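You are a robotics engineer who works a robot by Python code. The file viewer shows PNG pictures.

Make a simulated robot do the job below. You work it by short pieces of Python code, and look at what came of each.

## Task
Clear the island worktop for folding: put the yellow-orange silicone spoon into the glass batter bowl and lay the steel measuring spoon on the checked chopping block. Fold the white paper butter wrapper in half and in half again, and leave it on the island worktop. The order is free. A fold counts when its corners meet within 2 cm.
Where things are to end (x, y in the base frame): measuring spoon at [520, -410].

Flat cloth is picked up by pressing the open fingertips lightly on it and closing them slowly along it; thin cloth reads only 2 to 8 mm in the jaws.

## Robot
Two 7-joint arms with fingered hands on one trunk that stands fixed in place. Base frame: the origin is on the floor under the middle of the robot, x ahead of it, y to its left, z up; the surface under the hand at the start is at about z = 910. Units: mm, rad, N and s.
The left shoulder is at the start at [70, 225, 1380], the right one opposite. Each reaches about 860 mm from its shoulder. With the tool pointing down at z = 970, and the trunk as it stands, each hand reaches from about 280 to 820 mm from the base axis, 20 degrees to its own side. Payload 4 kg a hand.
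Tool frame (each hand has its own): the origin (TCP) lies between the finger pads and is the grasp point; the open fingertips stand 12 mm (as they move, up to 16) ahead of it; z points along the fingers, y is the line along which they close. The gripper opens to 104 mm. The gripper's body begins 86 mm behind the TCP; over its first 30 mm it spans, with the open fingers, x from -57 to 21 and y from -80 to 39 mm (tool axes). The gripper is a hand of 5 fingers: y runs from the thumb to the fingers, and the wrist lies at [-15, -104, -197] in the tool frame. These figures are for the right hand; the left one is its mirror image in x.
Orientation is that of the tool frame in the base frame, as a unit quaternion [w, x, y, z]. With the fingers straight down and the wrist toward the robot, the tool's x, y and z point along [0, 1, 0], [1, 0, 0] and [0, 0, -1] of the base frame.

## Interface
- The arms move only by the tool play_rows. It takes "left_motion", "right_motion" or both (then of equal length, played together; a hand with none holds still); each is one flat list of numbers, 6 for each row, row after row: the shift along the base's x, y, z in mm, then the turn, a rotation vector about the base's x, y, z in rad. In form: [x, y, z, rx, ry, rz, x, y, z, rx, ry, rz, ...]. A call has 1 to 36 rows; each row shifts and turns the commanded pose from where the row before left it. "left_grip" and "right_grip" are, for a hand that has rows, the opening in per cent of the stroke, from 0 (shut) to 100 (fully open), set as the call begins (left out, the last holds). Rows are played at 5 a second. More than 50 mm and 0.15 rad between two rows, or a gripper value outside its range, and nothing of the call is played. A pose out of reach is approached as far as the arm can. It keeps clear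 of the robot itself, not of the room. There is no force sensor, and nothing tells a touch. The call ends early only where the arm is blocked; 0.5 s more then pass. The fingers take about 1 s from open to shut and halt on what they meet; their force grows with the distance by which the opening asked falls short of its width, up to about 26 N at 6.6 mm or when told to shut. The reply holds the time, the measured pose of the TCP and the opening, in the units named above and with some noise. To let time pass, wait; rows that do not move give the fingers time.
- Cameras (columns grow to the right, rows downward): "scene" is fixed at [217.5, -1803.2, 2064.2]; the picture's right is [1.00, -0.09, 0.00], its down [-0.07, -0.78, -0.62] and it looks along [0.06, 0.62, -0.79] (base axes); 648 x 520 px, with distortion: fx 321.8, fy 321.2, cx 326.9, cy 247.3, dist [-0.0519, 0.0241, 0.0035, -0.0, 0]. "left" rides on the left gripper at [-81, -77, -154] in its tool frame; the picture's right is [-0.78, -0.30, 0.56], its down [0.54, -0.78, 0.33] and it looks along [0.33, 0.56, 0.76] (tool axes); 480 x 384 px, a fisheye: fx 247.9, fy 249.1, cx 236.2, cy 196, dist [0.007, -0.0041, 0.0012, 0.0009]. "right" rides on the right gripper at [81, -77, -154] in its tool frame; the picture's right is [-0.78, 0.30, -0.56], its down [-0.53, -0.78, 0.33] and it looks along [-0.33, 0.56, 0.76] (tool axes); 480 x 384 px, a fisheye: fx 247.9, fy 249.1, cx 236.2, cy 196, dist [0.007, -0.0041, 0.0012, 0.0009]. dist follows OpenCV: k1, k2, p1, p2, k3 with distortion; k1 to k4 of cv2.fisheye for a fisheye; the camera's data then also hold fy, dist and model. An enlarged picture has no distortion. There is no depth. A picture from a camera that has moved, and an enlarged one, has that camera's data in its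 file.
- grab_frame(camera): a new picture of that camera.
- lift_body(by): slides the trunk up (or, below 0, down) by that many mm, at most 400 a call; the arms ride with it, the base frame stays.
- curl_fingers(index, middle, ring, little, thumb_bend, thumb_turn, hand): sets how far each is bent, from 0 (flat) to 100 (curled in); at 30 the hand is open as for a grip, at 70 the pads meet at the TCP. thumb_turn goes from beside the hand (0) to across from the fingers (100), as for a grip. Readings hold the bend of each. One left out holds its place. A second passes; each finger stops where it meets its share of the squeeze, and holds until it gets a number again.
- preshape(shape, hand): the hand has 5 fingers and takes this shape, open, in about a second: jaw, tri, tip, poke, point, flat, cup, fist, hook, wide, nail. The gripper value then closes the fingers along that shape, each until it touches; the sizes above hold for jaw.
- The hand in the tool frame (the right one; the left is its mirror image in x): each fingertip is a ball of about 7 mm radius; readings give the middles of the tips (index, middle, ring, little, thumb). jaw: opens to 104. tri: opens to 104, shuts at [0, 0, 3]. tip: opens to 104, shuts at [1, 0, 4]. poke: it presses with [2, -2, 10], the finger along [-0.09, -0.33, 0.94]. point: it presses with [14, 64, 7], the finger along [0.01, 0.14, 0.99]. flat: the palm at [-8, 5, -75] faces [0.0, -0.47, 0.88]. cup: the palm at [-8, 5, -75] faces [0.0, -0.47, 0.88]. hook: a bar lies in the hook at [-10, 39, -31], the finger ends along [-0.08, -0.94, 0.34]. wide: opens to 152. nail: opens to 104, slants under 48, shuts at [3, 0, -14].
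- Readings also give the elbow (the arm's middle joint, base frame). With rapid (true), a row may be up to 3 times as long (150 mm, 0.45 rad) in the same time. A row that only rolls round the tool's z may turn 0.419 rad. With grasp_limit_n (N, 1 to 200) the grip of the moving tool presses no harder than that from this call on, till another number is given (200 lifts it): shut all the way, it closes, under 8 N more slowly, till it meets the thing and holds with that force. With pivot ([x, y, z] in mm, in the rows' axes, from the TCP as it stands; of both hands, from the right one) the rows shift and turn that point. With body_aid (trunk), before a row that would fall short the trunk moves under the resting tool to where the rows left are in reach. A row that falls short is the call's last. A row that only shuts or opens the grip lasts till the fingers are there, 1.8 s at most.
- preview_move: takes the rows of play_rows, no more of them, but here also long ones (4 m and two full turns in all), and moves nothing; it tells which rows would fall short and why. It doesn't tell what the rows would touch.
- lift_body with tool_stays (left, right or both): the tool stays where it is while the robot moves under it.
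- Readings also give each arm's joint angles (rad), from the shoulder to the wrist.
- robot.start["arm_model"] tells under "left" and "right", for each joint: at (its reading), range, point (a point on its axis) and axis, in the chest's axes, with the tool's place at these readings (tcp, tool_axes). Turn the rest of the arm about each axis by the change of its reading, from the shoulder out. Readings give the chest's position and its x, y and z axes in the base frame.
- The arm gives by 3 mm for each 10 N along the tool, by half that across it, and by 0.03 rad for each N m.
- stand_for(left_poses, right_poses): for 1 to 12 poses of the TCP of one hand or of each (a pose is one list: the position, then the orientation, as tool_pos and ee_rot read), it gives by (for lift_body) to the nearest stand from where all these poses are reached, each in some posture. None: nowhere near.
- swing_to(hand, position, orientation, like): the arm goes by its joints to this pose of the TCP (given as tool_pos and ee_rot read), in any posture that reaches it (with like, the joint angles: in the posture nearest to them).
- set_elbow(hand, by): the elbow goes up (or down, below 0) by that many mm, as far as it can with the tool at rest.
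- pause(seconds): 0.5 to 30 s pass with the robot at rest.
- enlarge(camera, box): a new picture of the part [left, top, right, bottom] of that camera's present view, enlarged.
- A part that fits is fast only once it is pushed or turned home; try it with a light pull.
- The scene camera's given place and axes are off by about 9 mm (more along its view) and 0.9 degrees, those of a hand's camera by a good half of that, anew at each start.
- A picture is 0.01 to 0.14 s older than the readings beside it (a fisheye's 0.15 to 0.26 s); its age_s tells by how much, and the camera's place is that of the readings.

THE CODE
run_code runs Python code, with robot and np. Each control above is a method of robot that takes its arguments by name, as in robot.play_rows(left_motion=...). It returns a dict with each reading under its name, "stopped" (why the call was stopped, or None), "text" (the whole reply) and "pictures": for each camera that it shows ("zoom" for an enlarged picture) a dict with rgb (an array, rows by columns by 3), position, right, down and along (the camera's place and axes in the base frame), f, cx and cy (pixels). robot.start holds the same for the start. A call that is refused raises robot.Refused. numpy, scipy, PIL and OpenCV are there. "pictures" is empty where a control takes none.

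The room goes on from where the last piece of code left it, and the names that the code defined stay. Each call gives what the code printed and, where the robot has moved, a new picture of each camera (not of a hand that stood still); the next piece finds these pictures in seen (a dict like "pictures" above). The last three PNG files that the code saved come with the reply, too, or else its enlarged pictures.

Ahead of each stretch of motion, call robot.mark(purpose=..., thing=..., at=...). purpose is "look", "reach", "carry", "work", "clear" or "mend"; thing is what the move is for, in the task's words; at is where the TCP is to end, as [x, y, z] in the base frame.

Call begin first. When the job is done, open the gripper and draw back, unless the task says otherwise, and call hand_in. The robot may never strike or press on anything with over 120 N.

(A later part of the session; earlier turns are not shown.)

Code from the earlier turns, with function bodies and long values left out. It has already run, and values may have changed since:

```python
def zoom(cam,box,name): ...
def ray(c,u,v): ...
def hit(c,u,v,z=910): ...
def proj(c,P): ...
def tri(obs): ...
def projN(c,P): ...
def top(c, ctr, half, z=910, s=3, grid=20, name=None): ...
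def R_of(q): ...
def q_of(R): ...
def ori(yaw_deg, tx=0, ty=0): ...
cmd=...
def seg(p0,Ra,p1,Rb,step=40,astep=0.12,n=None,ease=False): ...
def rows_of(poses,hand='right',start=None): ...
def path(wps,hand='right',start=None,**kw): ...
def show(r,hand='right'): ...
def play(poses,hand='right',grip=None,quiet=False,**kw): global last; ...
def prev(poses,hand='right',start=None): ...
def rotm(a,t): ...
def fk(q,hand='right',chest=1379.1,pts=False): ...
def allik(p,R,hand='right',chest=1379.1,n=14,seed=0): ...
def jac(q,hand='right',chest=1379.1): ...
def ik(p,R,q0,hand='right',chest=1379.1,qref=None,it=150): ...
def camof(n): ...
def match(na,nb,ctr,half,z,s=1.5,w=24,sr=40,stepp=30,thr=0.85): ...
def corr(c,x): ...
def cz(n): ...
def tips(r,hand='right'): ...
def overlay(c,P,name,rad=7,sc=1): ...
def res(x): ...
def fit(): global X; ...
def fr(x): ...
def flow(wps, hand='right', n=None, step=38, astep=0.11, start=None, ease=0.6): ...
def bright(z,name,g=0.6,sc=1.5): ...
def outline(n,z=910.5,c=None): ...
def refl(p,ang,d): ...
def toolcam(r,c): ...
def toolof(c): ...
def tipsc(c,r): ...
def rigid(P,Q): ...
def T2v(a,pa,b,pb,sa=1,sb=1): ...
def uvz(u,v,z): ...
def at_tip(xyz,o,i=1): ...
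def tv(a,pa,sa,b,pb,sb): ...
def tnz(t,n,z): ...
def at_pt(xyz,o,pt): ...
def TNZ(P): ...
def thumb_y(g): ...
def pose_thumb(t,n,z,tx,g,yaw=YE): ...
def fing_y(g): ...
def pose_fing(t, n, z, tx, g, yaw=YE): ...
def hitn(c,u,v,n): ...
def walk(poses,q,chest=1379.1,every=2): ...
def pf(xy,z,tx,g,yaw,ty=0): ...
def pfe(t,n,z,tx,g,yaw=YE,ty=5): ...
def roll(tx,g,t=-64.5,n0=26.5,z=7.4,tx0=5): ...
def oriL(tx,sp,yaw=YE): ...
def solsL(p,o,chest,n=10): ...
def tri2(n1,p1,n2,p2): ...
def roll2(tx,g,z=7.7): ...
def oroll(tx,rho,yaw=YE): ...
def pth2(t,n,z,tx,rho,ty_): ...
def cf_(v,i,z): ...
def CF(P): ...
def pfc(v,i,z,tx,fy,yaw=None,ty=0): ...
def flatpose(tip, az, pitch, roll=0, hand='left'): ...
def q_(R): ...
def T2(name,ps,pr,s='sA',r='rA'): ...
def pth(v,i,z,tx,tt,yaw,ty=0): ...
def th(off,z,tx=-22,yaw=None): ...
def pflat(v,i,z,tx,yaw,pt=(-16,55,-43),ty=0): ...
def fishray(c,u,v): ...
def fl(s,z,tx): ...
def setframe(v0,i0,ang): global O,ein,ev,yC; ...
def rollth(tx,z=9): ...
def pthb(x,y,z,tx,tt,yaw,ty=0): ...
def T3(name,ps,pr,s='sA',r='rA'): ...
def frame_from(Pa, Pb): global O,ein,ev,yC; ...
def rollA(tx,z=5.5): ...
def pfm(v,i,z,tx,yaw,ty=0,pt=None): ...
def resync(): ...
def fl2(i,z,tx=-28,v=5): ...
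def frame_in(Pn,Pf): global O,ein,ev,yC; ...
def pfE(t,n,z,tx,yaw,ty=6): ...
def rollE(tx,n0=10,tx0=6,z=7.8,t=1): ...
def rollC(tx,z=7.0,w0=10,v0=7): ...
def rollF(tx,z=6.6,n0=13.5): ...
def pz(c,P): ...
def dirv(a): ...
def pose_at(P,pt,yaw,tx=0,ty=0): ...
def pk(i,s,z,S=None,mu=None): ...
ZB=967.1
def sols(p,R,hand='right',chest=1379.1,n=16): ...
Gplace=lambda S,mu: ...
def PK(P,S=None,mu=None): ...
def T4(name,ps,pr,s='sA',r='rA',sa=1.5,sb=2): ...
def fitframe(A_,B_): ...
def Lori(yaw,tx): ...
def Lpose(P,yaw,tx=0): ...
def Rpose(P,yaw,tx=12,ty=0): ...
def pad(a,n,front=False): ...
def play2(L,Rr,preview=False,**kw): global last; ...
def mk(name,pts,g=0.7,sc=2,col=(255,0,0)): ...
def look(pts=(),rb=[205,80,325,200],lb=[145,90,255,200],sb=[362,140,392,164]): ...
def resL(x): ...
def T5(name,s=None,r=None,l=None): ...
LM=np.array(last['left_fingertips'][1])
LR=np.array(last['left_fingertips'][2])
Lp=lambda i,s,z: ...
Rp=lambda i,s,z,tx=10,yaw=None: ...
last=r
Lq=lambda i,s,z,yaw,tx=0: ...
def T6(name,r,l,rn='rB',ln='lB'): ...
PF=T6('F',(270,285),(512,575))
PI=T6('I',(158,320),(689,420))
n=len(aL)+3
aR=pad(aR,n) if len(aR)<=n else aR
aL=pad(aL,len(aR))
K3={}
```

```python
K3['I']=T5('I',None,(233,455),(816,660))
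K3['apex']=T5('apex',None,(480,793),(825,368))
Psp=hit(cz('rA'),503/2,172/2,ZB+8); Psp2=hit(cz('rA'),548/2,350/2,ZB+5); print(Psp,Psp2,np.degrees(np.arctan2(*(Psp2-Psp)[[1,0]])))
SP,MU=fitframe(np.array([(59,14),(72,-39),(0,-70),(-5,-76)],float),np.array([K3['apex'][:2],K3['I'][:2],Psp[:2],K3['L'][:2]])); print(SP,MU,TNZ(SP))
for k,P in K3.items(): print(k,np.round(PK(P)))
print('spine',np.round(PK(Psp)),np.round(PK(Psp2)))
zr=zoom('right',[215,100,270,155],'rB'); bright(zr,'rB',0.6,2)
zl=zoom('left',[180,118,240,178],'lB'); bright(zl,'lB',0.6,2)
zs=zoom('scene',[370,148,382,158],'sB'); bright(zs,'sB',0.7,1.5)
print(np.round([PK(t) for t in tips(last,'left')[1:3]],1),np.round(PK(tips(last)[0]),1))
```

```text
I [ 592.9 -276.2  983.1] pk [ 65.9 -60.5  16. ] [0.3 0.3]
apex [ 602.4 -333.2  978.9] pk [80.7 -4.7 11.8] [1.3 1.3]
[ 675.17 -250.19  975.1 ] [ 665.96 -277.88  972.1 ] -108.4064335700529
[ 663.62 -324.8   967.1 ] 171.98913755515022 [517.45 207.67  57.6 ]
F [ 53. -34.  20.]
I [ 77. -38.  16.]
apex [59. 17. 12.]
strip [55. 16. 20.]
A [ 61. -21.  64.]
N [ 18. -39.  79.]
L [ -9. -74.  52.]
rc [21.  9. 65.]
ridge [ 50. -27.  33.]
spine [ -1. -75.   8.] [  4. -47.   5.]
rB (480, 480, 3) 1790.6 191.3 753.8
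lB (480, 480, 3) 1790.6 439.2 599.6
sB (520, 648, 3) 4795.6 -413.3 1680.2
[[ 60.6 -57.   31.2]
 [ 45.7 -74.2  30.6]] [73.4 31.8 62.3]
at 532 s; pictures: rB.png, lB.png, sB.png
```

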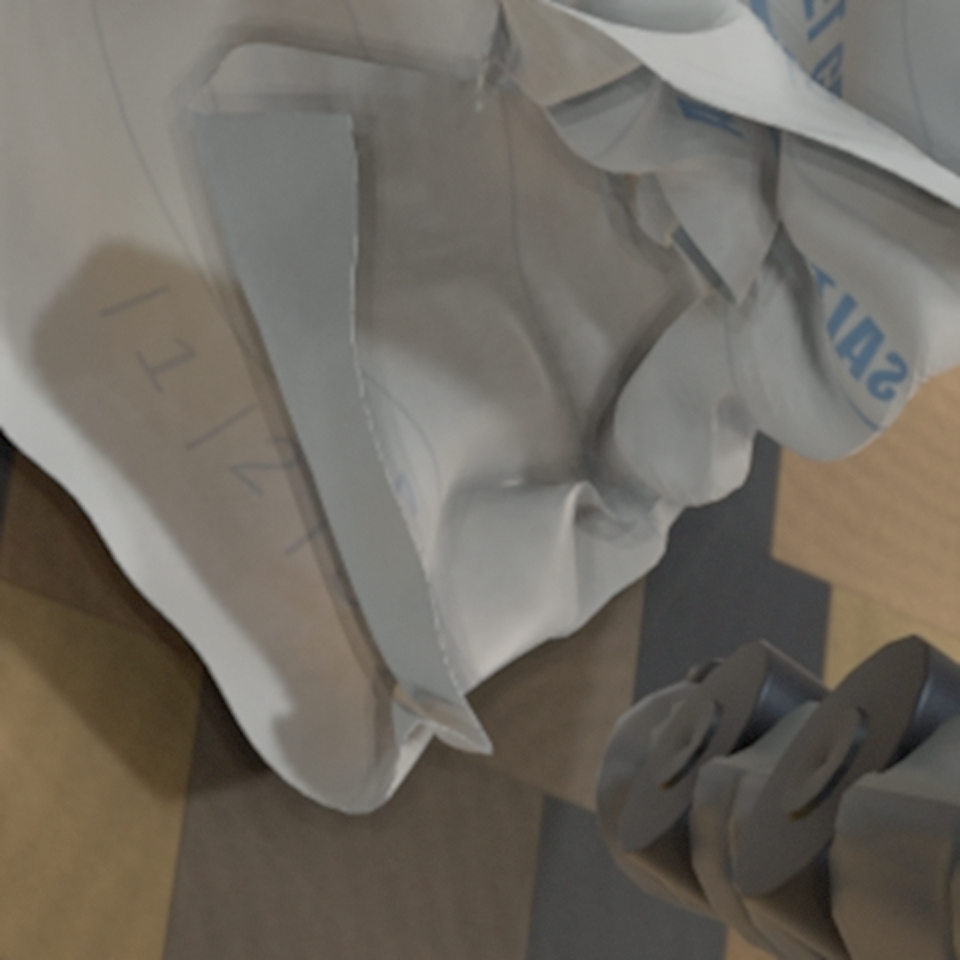

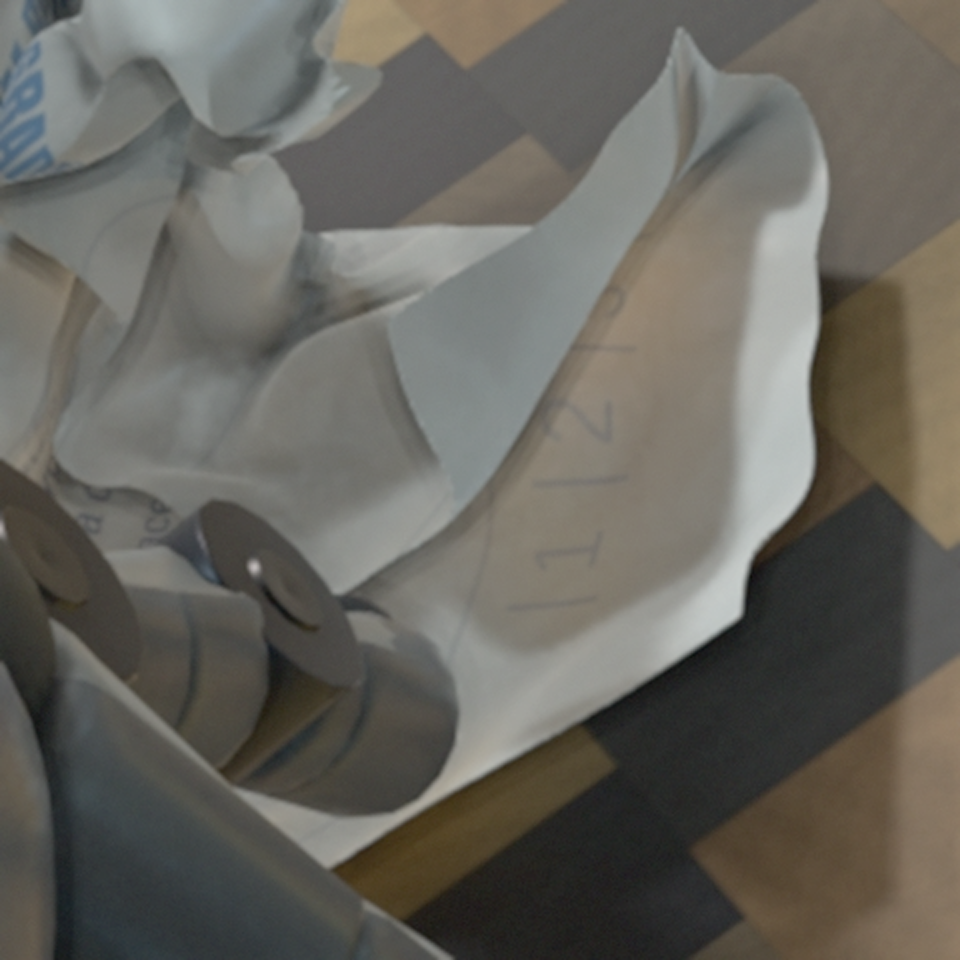

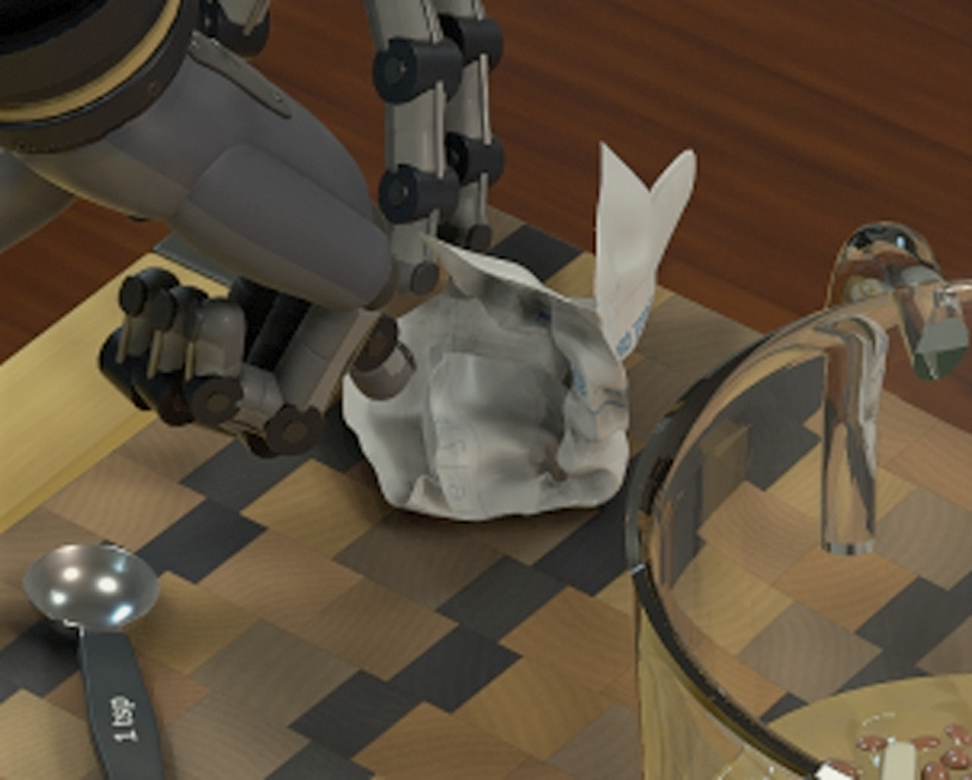

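```python
T6('Ftop',(352,117),(390,317)); T6('base',(195,115),(460,507)); T6('top mid',(358,380),(530,228)); T6('base mid',(290,400),(560,350)); T6('tip',(490,752),(682,28))
for px in [(240,45),(470,80)]:
    print('rB',px,[np.round(PK(hit(cz('rB'),px[0]/2,px[1]/2,ZB+z))[:2]).tolist() for z in (3,10,17)])
for px in [(430,193),(378,203),(280,295),(250,385)]:
    print('rA',px,[np.round(PK(hit(cz('rA'),px[0]/2,px[1]/2,ZB+z))[:2]).tolist() for z in (2,6,12)])
T5('B',None,(548,415),(622,372)); T5('C',None,(615,458),(550,412))
for yy in [-66,-72,-78]:
    p,R=Lq(30,-59,6.5,yy); print(yy,np.round([PK(p+R.apply(LM)),PK(p+R.apply(LR))],1)); prev([(p,R)],'left')
```

```text
Ftop [ 617.6 -291.4  999.7] pk [ 50.2 -26.7  32.6] [0.5 0.5]
base [ 614.8 -283.4  988.4] pk [ 54.1 -34.2  21.3] [0.6 0.6]
top mid [ 612.7 -306.5  991.5] pk [ 52.9 -11.   24.4] [0.2 0.2]
base mid [ 613.7 -303.7  981.8] pk [ 52.4 -13.9  14.7] [0.3 0.3]
tip [ 609.3 -334.3  984.5] pk [52.5 17.  17.4] [0.5 0.5]
rB (240, 45) [[31.0, -46.0], [37.0, -43.0], [43.0, -40.0]]
rB (470, 80) [[10.0, -39.0], [17.0, -36.0], [23.0, -33.0]]
rA (430, 193) [[10.0, -77.0], [13.0, -75.0], [19.0, -72.0]]
rA (378, 203) [[21.0, -77.0], [24.0, -75.0], [29.0, -72.0]]
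rA (280, 295) [[46.0, -66.0], [49.0, -64.0], [54.0, -61.0]]
rA (250, 385) [[59.0, -54.0], [61.0, -52.0], [66.0, -49.0]]
B [ 614.  -297.9 1015.9] pk [ 52.9 -19.7  48.8] [1.2 1.2]
C [ 631.6 -304.4 1004.2] pk [ 34.5 -15.8  37.1] [1.5 1.5]
-66 [[ 38.4 -51.5   6.5]
 [ 21.6 -66.5   6.5]]
every row is in reach
left fingertips at the last pose, as now bent (base frame): [[597.0, -182.0, 1030.0], [632.0, -269.0, 975.0], [650.0, -256.0, 973.0], [633.0, -160.0, 1024.0], [517.0, -145.0, 1005.0]]
-72 [[ 39.1 -52.5   6.5]
 [ 20.9 -65.5   6.5]]
left hand would fall short: row 1 (row 1: the arm is stretched; short by 8.0 mm and 0.035 rad; the last pose is in reach with the trunk moved by -100.0 mm; with body_aid the robot looks for a place from which the rows are in reach)
left fingertips at the last pose, as now bent (base frame): [[605.0, -178.0, 1030.0], [632.0, -268.0, 975.0], [651.0, -257.0, 973.0], [644.0, -160.0, 1024.0], [530.0, -133.0, 1005.0]]
-78 [[ 39.7 -53.4   6.5]
 [ 20.3 -64.6   6.5]]
left hand would fall short: row 1 (row 1: the arm is stretched; short by 20.0 mm and 0.105 rad; no clear posture reaches the last pose from here; it does with the tool turned by [0.105, -0.506, 0.0] rad about the base axes; with body_aid the robot looks for a place from which the rows are in reach)
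left fingertips at the last pose, as now bent (base frame): [[614.0, -175.0, 1030.0], [631.0, -267.0, 975.0], [651.0, -258.0, 973.0], [655.0, -161.0, 1024.0], [544.0, -122.0, 1005.0]]
at 532 s; pictures: scene
```

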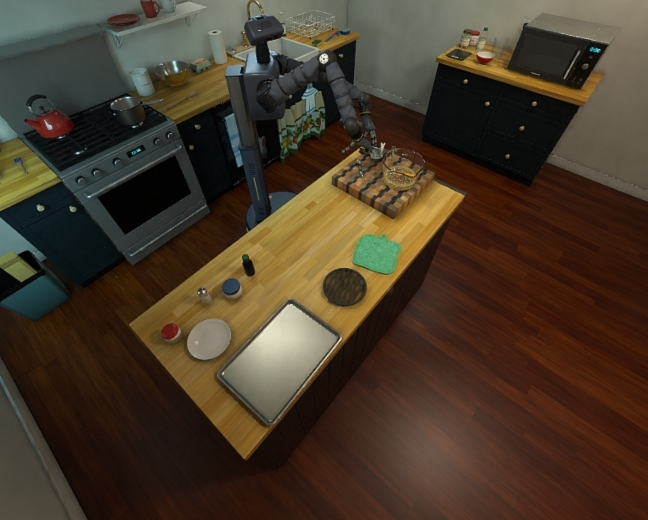

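```python
yR=5.
aL=flow([Lq(36,-62,24,-65),Lq(30.5,-60,13,-66),Lq(30,-60,6.8,-66)],'left',step=7)
aR=flow([Rp(88,-15,54),Rp(72,-28,47),Rp(56,-30,43.5),Rp(44,-31,41),Rp(43,-31,31)],step=10)
aR+=flow([Rp(52,-31,27),Rp(60,-31,17),Rp(62,-31,6.5)],step=5.5,start=aR[-1]); aR+=[aR[-1]]*2
print(len(aL),len(aR)); aL=pad(aL,len(aR))
pv=play2(aL,aR,preview=True)
if 'every row' in pv['text']:
    robot.mark(purpose='mend',thing='butter wrapper',at=[float(x) for x in np.round(aR[-1][0])])
    r=play2(aL,aR)
    print(np.round([PK(t) for t in tips(r,'left')[1:3]],1),np.round(PK(tips(r)[0]),1))
    look([tips(last)[0]],rb=[205,75,325,195],lb=[135,85,245,195],sb=[364,141,390,162])
```

```text
8 27
every row is in reach
left fingertips at the last pose, as now bent (base frame): [[597.0, -181.0, 1030.0], [632.0, -268.0, 975.0], [650.0, -255.0, 973.0], [633.0, -159.0, 1024.0], [517.0, -144.0, 1005.0]]
right fingertips at the last pose, as now bent (base frame): [[606.0, -286.0, 974.0], [524.0, -313.0, 1035.0], [524.0, -328.0, 1039.0], [525.0, -339.0, 1044.0], [448.0, -258.0, 1004.0]]
t 537.5 stopped None pos [ 586.9 -191.8  975. ] err [ 0.38 -0.57  2.23] rot err(deg) [-0.36 -0.1   0.33] w 76.1
 bend [100.0, 11.0, 11.0, 100.0, 9.0, 64.0] joints [1.283, -0.258, -1.382, 0.449, 1.848, -1.007, -0.555] elbow [371.4, 122.4, 1204.0] chest [-0.3, 0.1, 1290.5]
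 tips [[597.5, -181.2, 1031.2], [633.8, -269.2, 978.0], [652.6, -256.1, 976.6], [634.2, -159.7, 1026.2], [517.4, -145.2, 1005.8]]
t 537.5 stopped None pos [ 519.8 -302.8  978. ] err [-0.73  0.12  2.02] rot err(deg) [ 0.11 -0.25 -0.13] w 148.7
 bend [8.0, 100.0, 100.0, 100.0, 21.0, 65.0] joints [2.061, -0.278, 2.566, 1.89, -1.161, -0.686, -1.885] elbow [364.4, -142.3, 1425.6] chest [-0.3, 0.1, 1290.5]
 tips [[606.4, -286.1, 976.8], [523.3, -313.3, 1036.5], [523.0, -327.4, 1040.7], [524.4, -338.4, 1044.6], [447.9, -257.1, 1005.2]]
[[ 37.3 -50.9  10.9]
 [ 20.5 -66.5   9.5]] [ 62.  -30.4   9.7]
sA (520, 648, 3) 4795.6 -428.7 1703.9
rA (480, 480, 3) 874.1 121.5 483.4
lA (480, 480, 3) 953.7 443.6 483.8
at 538 s; pictures: scene, right, left, sA.png, rA.png, lA.png
```

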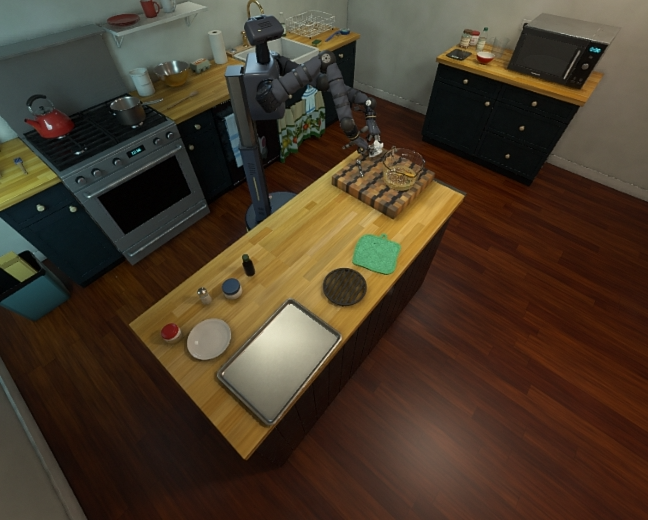

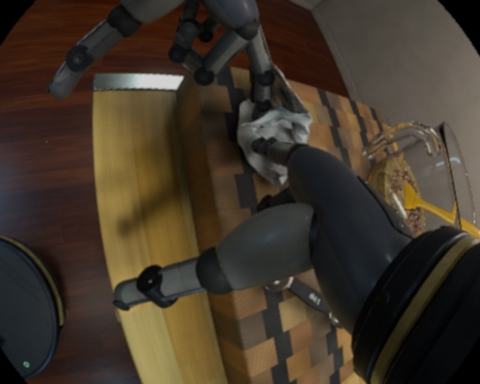

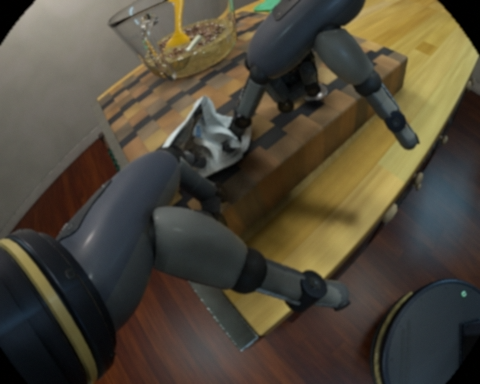

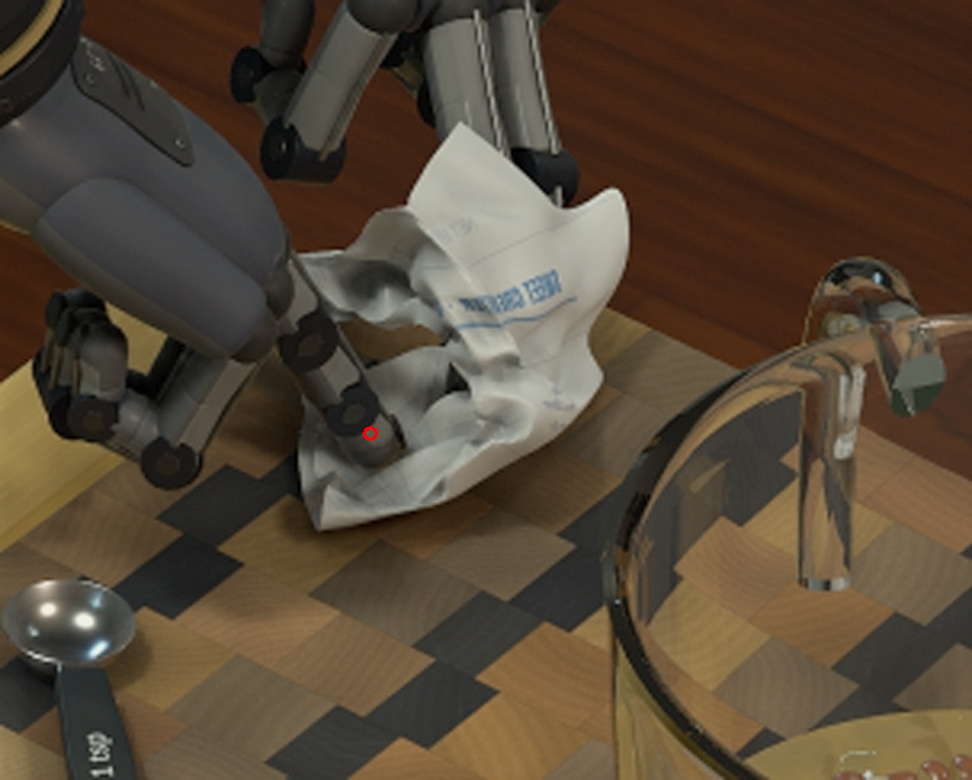

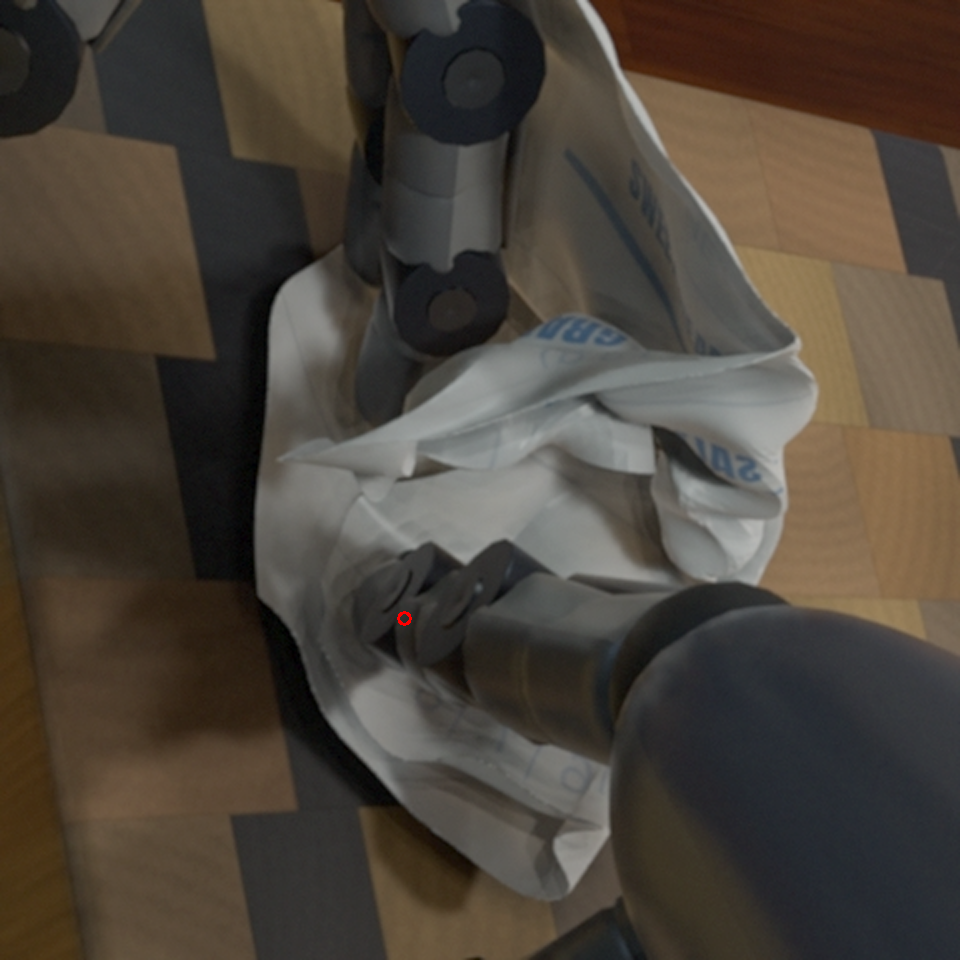

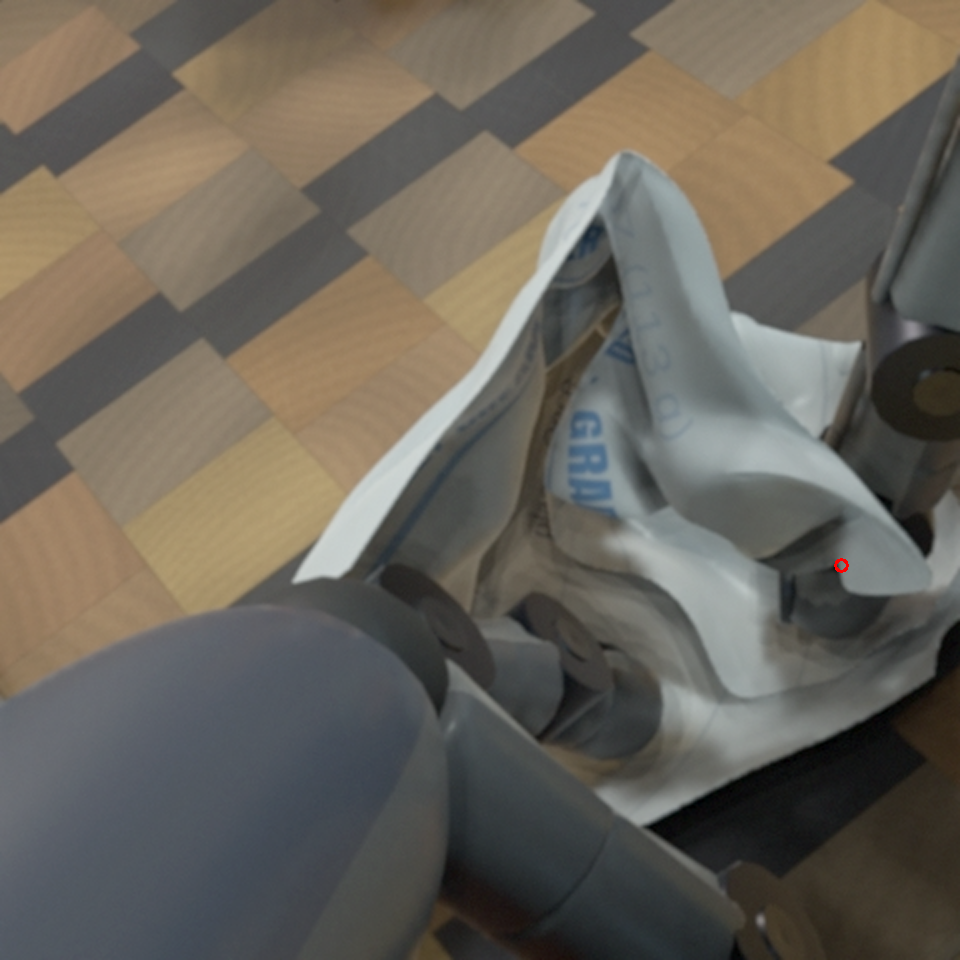

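```python
T5('F',None,(305,640),(915,625)); T5('I',None,(257,590),(937,675)); T5('rc',(410,207),(798,345),(625,153)); T5('A',(297,255),(277,459),(930,580))
aR=flow([Rp(63,-30,14),Rp(72,-27,24),Rp(95,-18,42),Rp(112,-8,60)],step=10)
robot.mark(purpose='clear',thing='butter wrapper',at=[float(x) for x in np.round(aR[-1][0])])
r=play(aR)
look([],rb=[200,50,310,160],lb=[140,90,255,205],sb=[364,141,390,162])
```

```text
F [ 596.4 -277.6  973.6] pk [ 73.1 -37.3   6.5] [0.6 0.6]
I [ 592.5 -267.4  977.9] pk [ 78.4 -46.9  10.8] [0.7 0.7]
rc [ 609.9 -285.1 1040.8] pk [ 58.7 -31.9  73.7] [0.4 1.2 1. ]
A [ 586.7 -255.8 1007.4] pk [ 85.8 -57.6  40.3] [3.6 1.5 2.2]
t 540.1 stopped None pos [ 467.6 -320.1 1030.5] err [-0.21 -1.37  1.02] rot err(deg) [ 0.03 -0.01  0.04] w 148.1
 bend [9.0, 100.0, 100.0, 100.0, 21.0, 65.0] joints [2.264, -0.236, 2.555, 2.103, -1.243, -0.709, -1.984] elbow [329.1, -159.7, 1483.2] chest [1.7, -0.9, 1290.0]
 tips [[553.4, -302.7, 1028.2], [471.4, -330.5, 1089.0], [471.2, -344.6, 1093.2], [472.6, -355.6, 1097.2], [395.7, -274.6, 1058.0]]
sA (520, 648, 3) 4795.6 -428.7 1703.9
rA (480, 480, 3) 888.4 159.1 609.3
lA (480, 480, 3) 928.7 404.9 444.3
at 540 s; pictures: scene, right, sA.png, rA.png, lA.png
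```

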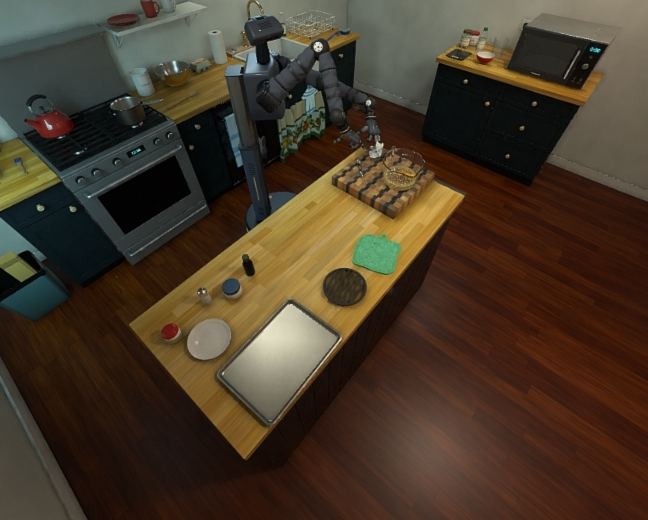

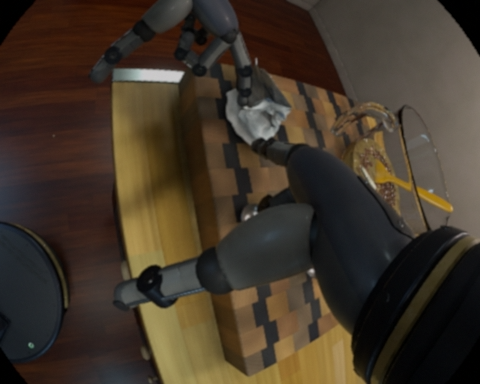

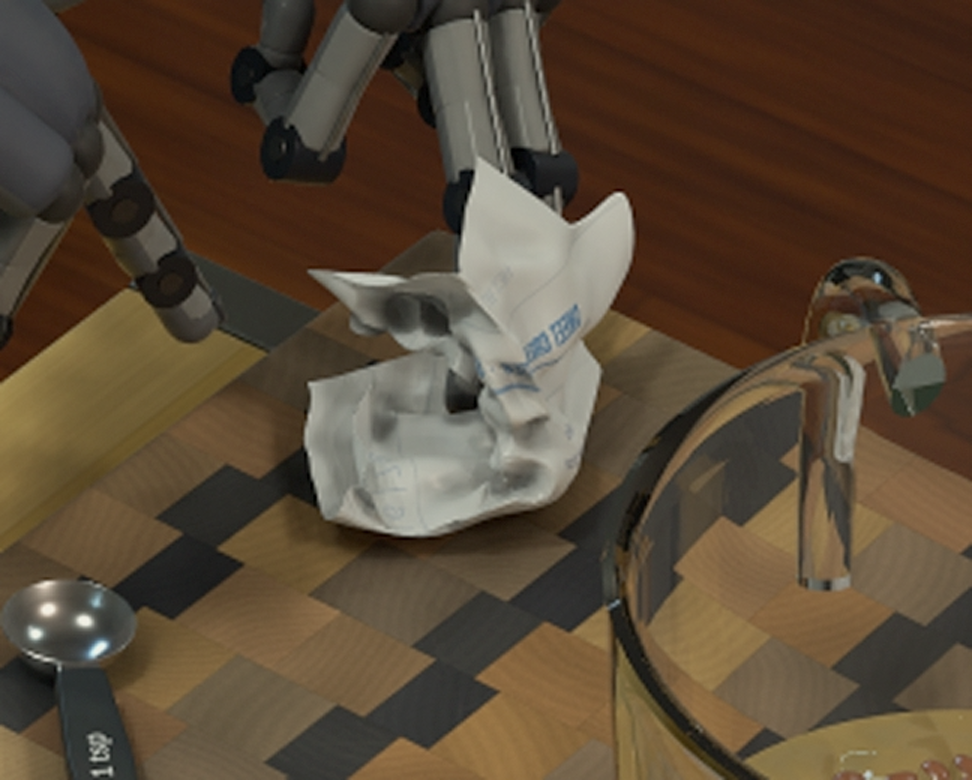

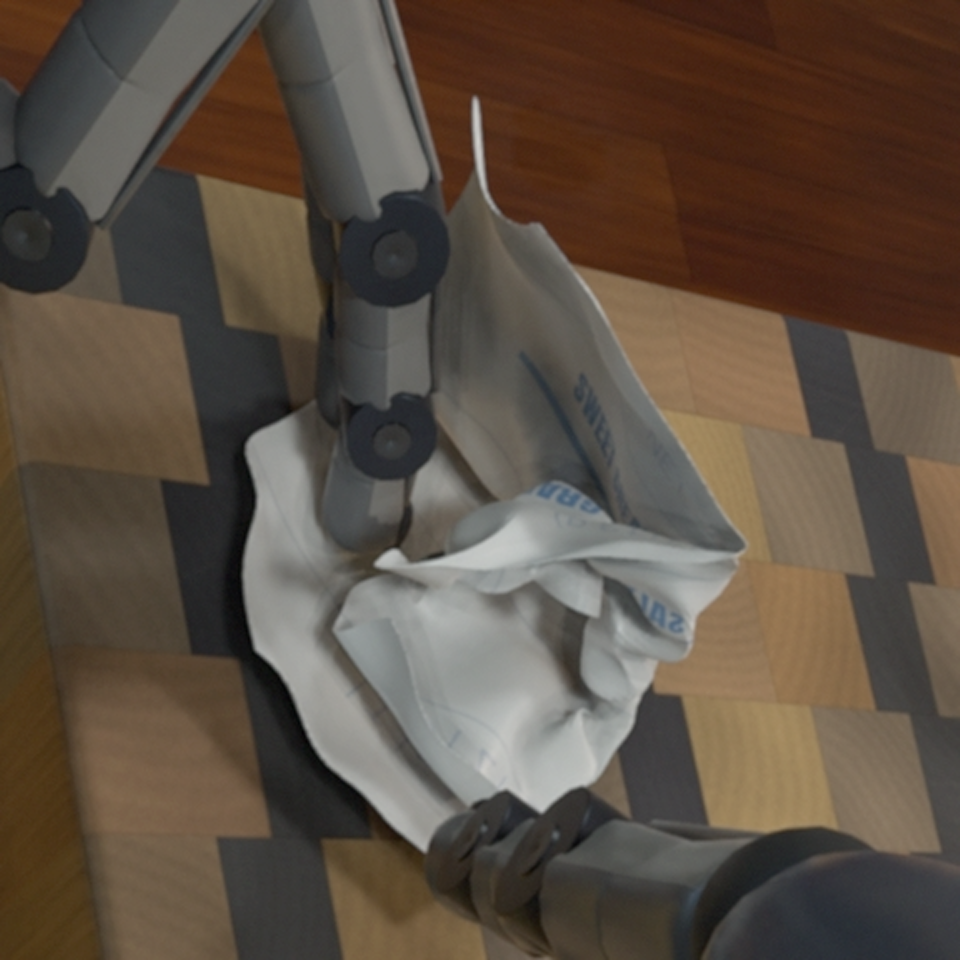

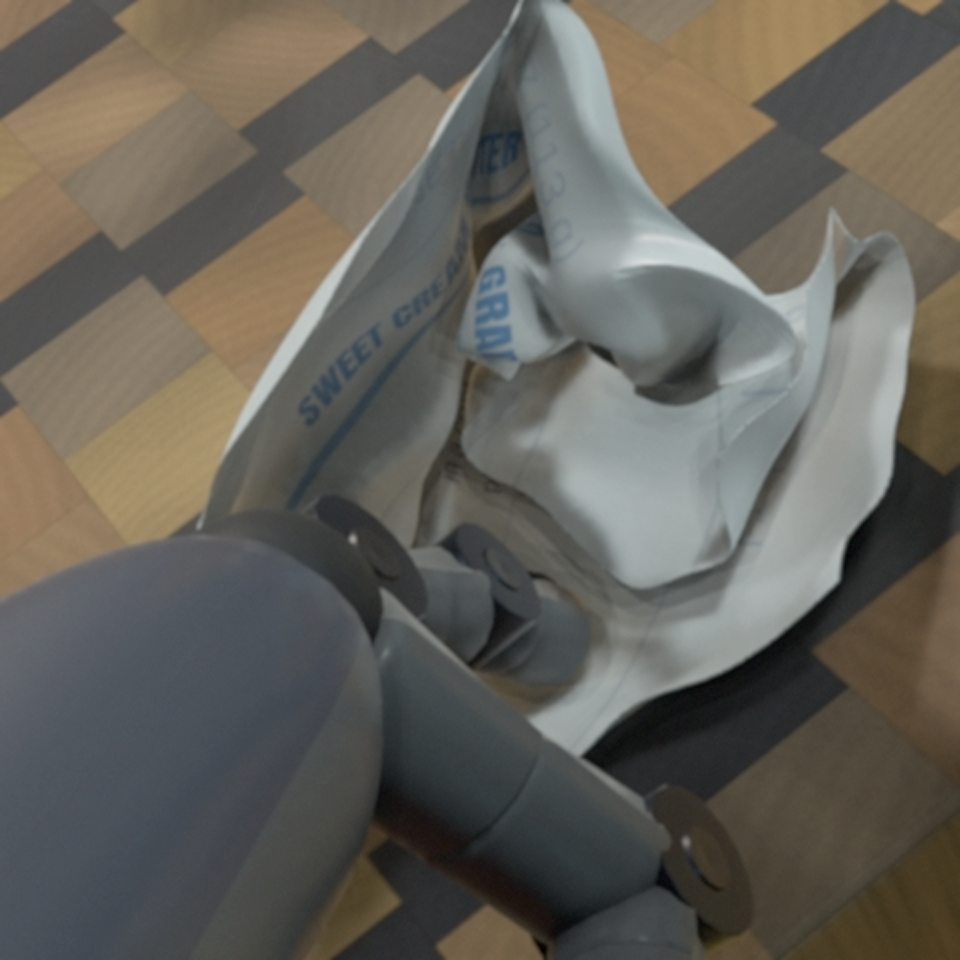

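```python
K4={}
K4['F']=T5('F',(368,385),(388,620),(728,435)); K4['base']=T5('base',None,(335,630),(732,565)); K4['I']=T5('I',(308,383),(255,650),(840,582)); K4['E']=T5('E',None,(350,592),(632,590))
K4['A']=T5('A',(308,270),(375,563),(800,345)); K4['N']=T5('N',(477,156),(541,224),None); K4['rc']=T5('rc',(460,275),(745,548),(530,-5)); K4['L']=T5('L',(622,194),(475,98),None)
K4['apex']=T5('apex',(325,520),None,(888,233)); K4['tip']=T5('tip',(372,535),None,(833,208))
print(np.linalg.norm(K4['F']-K4['I']))
zs=zoom('scene',[370,148,382,158],'sB'); bright(zs,'sB',0.9,1.5)
zl=zoom('left',[205,105,255,155],'lB'); bright(zl,'lB',0.6,2)
```

```text
F [ 606.1 -283.6  990.9] pk [ 62.7 -32.8  23.8] [1.7 1.2 0.6]
base [ 611.8 -278.9  974.5] pk [ 57.7 -38.3   7.4] [1.4 1.4]
I [ 593.6 -269.6  980.7] pk [ 77.  -44.9  13.6] [0.7 1.3 1.1]
E [ 625.9 -278.5  970. ] pk [ 43.8 -40.6   2.9] [0. 0.]
A [ 589.4 -272.7 1015.7] pk [ 80.7 -41.3  48.6] [0.6 1.  0.9]
N [ 630.7 -262.3 1039.1] pk [ 41.3 -57.3  72. ] [0.3 0.3]
rc [ 618.4 -309.4 1036.9] pk [46.9 -8.9 69.8] [0.9 1.6 1.5]
L [ 673.7 -244.8 1014.2] pk [  1.2 -80.7  47.1] [0.3 0.3]
apex [ 589.9 -325.4  981.6] pk [72.9 10.9 14.5] [2.5 2.5]
tip [ 599.4 -332.6  981.3] pk [62.5 16.6 14.2] [1.4 1.4]
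21.405319652576605
sB (520, 648, 3) 4795.6 -413.3 1680.2
lB (480, 480, 3) 1790.6 286.9 732.4
at 540 s; pictures: sB.png, lB.png
```

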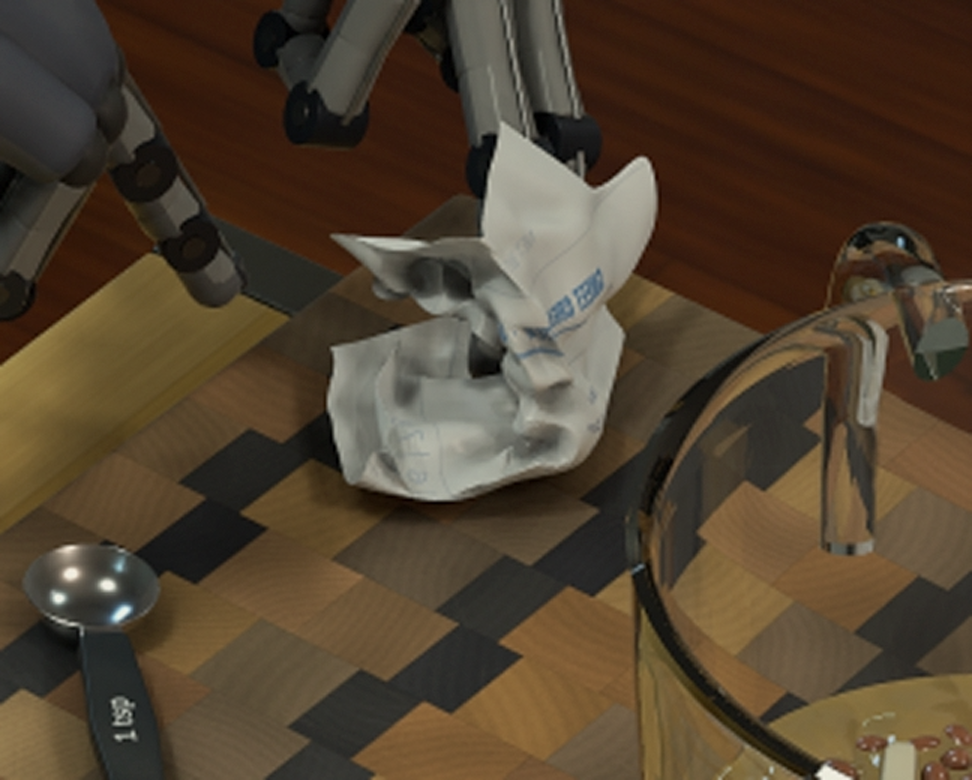

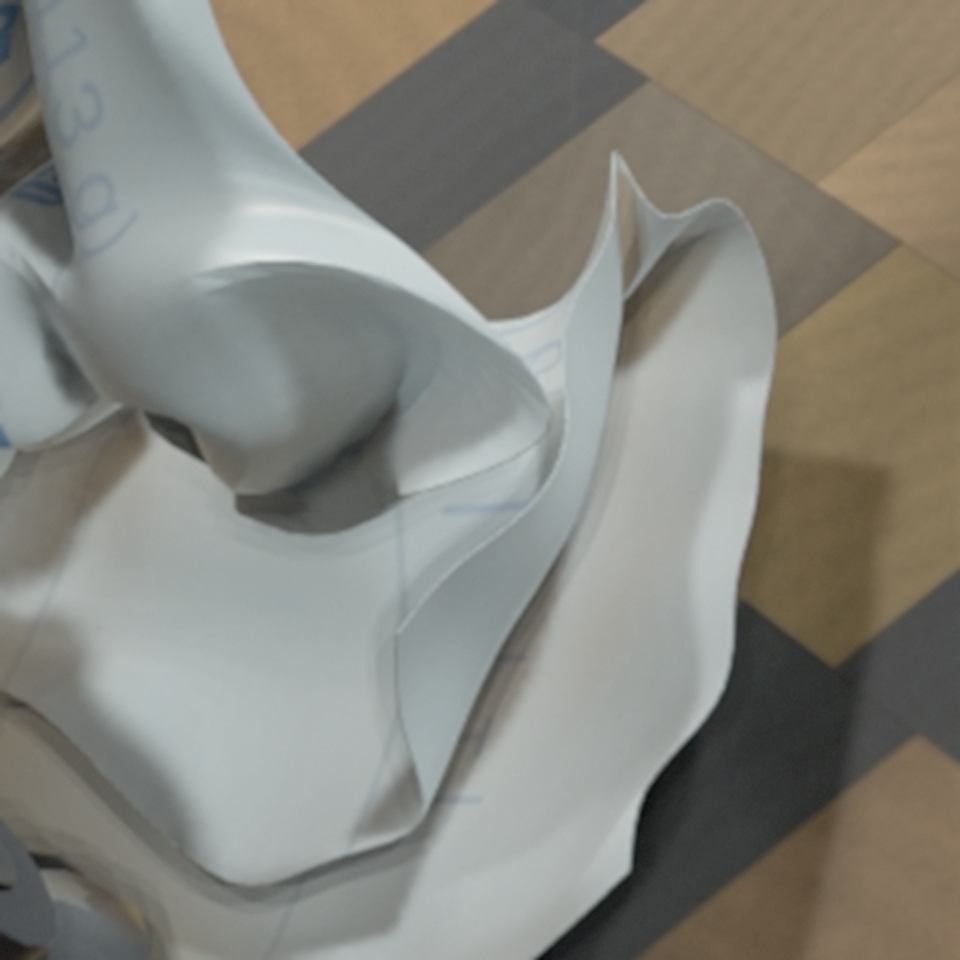

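```python
K4['M']=T5('M',(575,225),(503,216),None)
T5('topmid',(462,215),(625,350),None)
for nm,s_,r_ in [('rootmid',(520,370),(690,610)),('rootlow',(548,420),(688,655)),('corner',(555,490),(635,720))]: T5(nm,s_,r_,None)
u=(K4['rc']-K4['N']); u/=np.linalg.norm(u); w=K4['M']-K4['N']; w-=u*(w@u); w/=np.linalg.norm(w); nout=np.cross(u,w); nout*=np.sign(nout[2])
Pc=K4['N']+16*u+13*w; print(np.round(PK(Pc)),np.round(PK(Pc+8*nout)),np.round(PK(SP+nout),2),np.round(PK(SP+w),2))
```

```text
M [ 658.8 -258.7 1015.2] pk [ 14.  -64.8  48.1] [0.1 0.1]
topmid [ 624.7 -281.8 1037.7] pk [ 44.5 -37.1  70.6] [2.3 2.3]
rootmid [ 632.9 -316.8 1013.4] pk [31.6 -3.6 46.3] [1.6 1.6]
rootlow [ 639.  -324.1 1003. ] pk [24.5  2.7 35.9] [2.5 2.5]
corner [ 641.2 -328.3  984.6] pk [21.7  6.6 17.5] [3.7 3.7]
[ 34. -41.  62.] [ 28. -40.  68.] [-0.67  0.11  0.73] [-0.73  0.05 -0.68]
at 540 s; pictures: none, as the robot has not moved
```

```python
aR=flow([Rp(85,-22,92),Rp(48,-38,94),Rp(30,-40,81),Rp(28,-40,68)],step=17)
aR+=flow([Rp(36,-38.5,62),Rp(43,-37,55)],step=5,start=aR[-1])
print(len(aR)); pv=prev(aR)
if 'every row' in pv['text']:
    robot.mark(purpose='work',thing='butter wrapper',at=[float(x) for x in np.round(aR[-1][0])])
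    r=play(aR)
    print(np.round([PK(t) for t in tips(r,'left')[1:3]],1),np.round(PK(tips(r)[0]),1))
    look([tips(last)[0]],rb=[205,105,335,235],lb=[140,90,265,215],sb=[364,141,390,162])
```

```text
16
every row is in reach
right fingertips at the last pose, as now bent (base frame): [[626.0, -282.0, 1023.0], [544.0, -310.0, 1083.0], [544.0, -325.0, 1088.0], [545.0, -336.0, 1093.0], [468.0, -254.0, 1052.0]]
t 544.0 stopped None pos [ 540.  -299.3 1025.2] err [-0.18  0.33  0.72] rot err(deg) [ 0.03 -0.01  0.04] w 148.1
 bend [9.0, 100.0, 100.0, 100.0, 21.0, 65.0] joints [2.169, -0.286, 2.559, 1.848, -1.393, -0.667, -1.665] elbow [346.1, -141.6, 1456.5] chest [0.7, -0.9, 1290.7]
 tips [[625.8, -281.9, 1022.9], [543.8, -309.7, 1083.7], [543.6, -323.8, 1087.9], [545.0, -334.8, 1091.9], [468.1, -253.8, 1052.7]]
[[ 37.2 -50.9  10.9]
 [ 20.4 -66.5   9.5]] [ 43.4 -37.2  55.8]
sA (520, 648, 3) 4795.6 -428.7 1703.9
rA (480, 480, 3) 836.8 110.4 339.5
lA (480, 480, 3) 856.3 373.2 410.1
at 544 s; pictures: scene, right, sA.png, rA.png, lA.png
```

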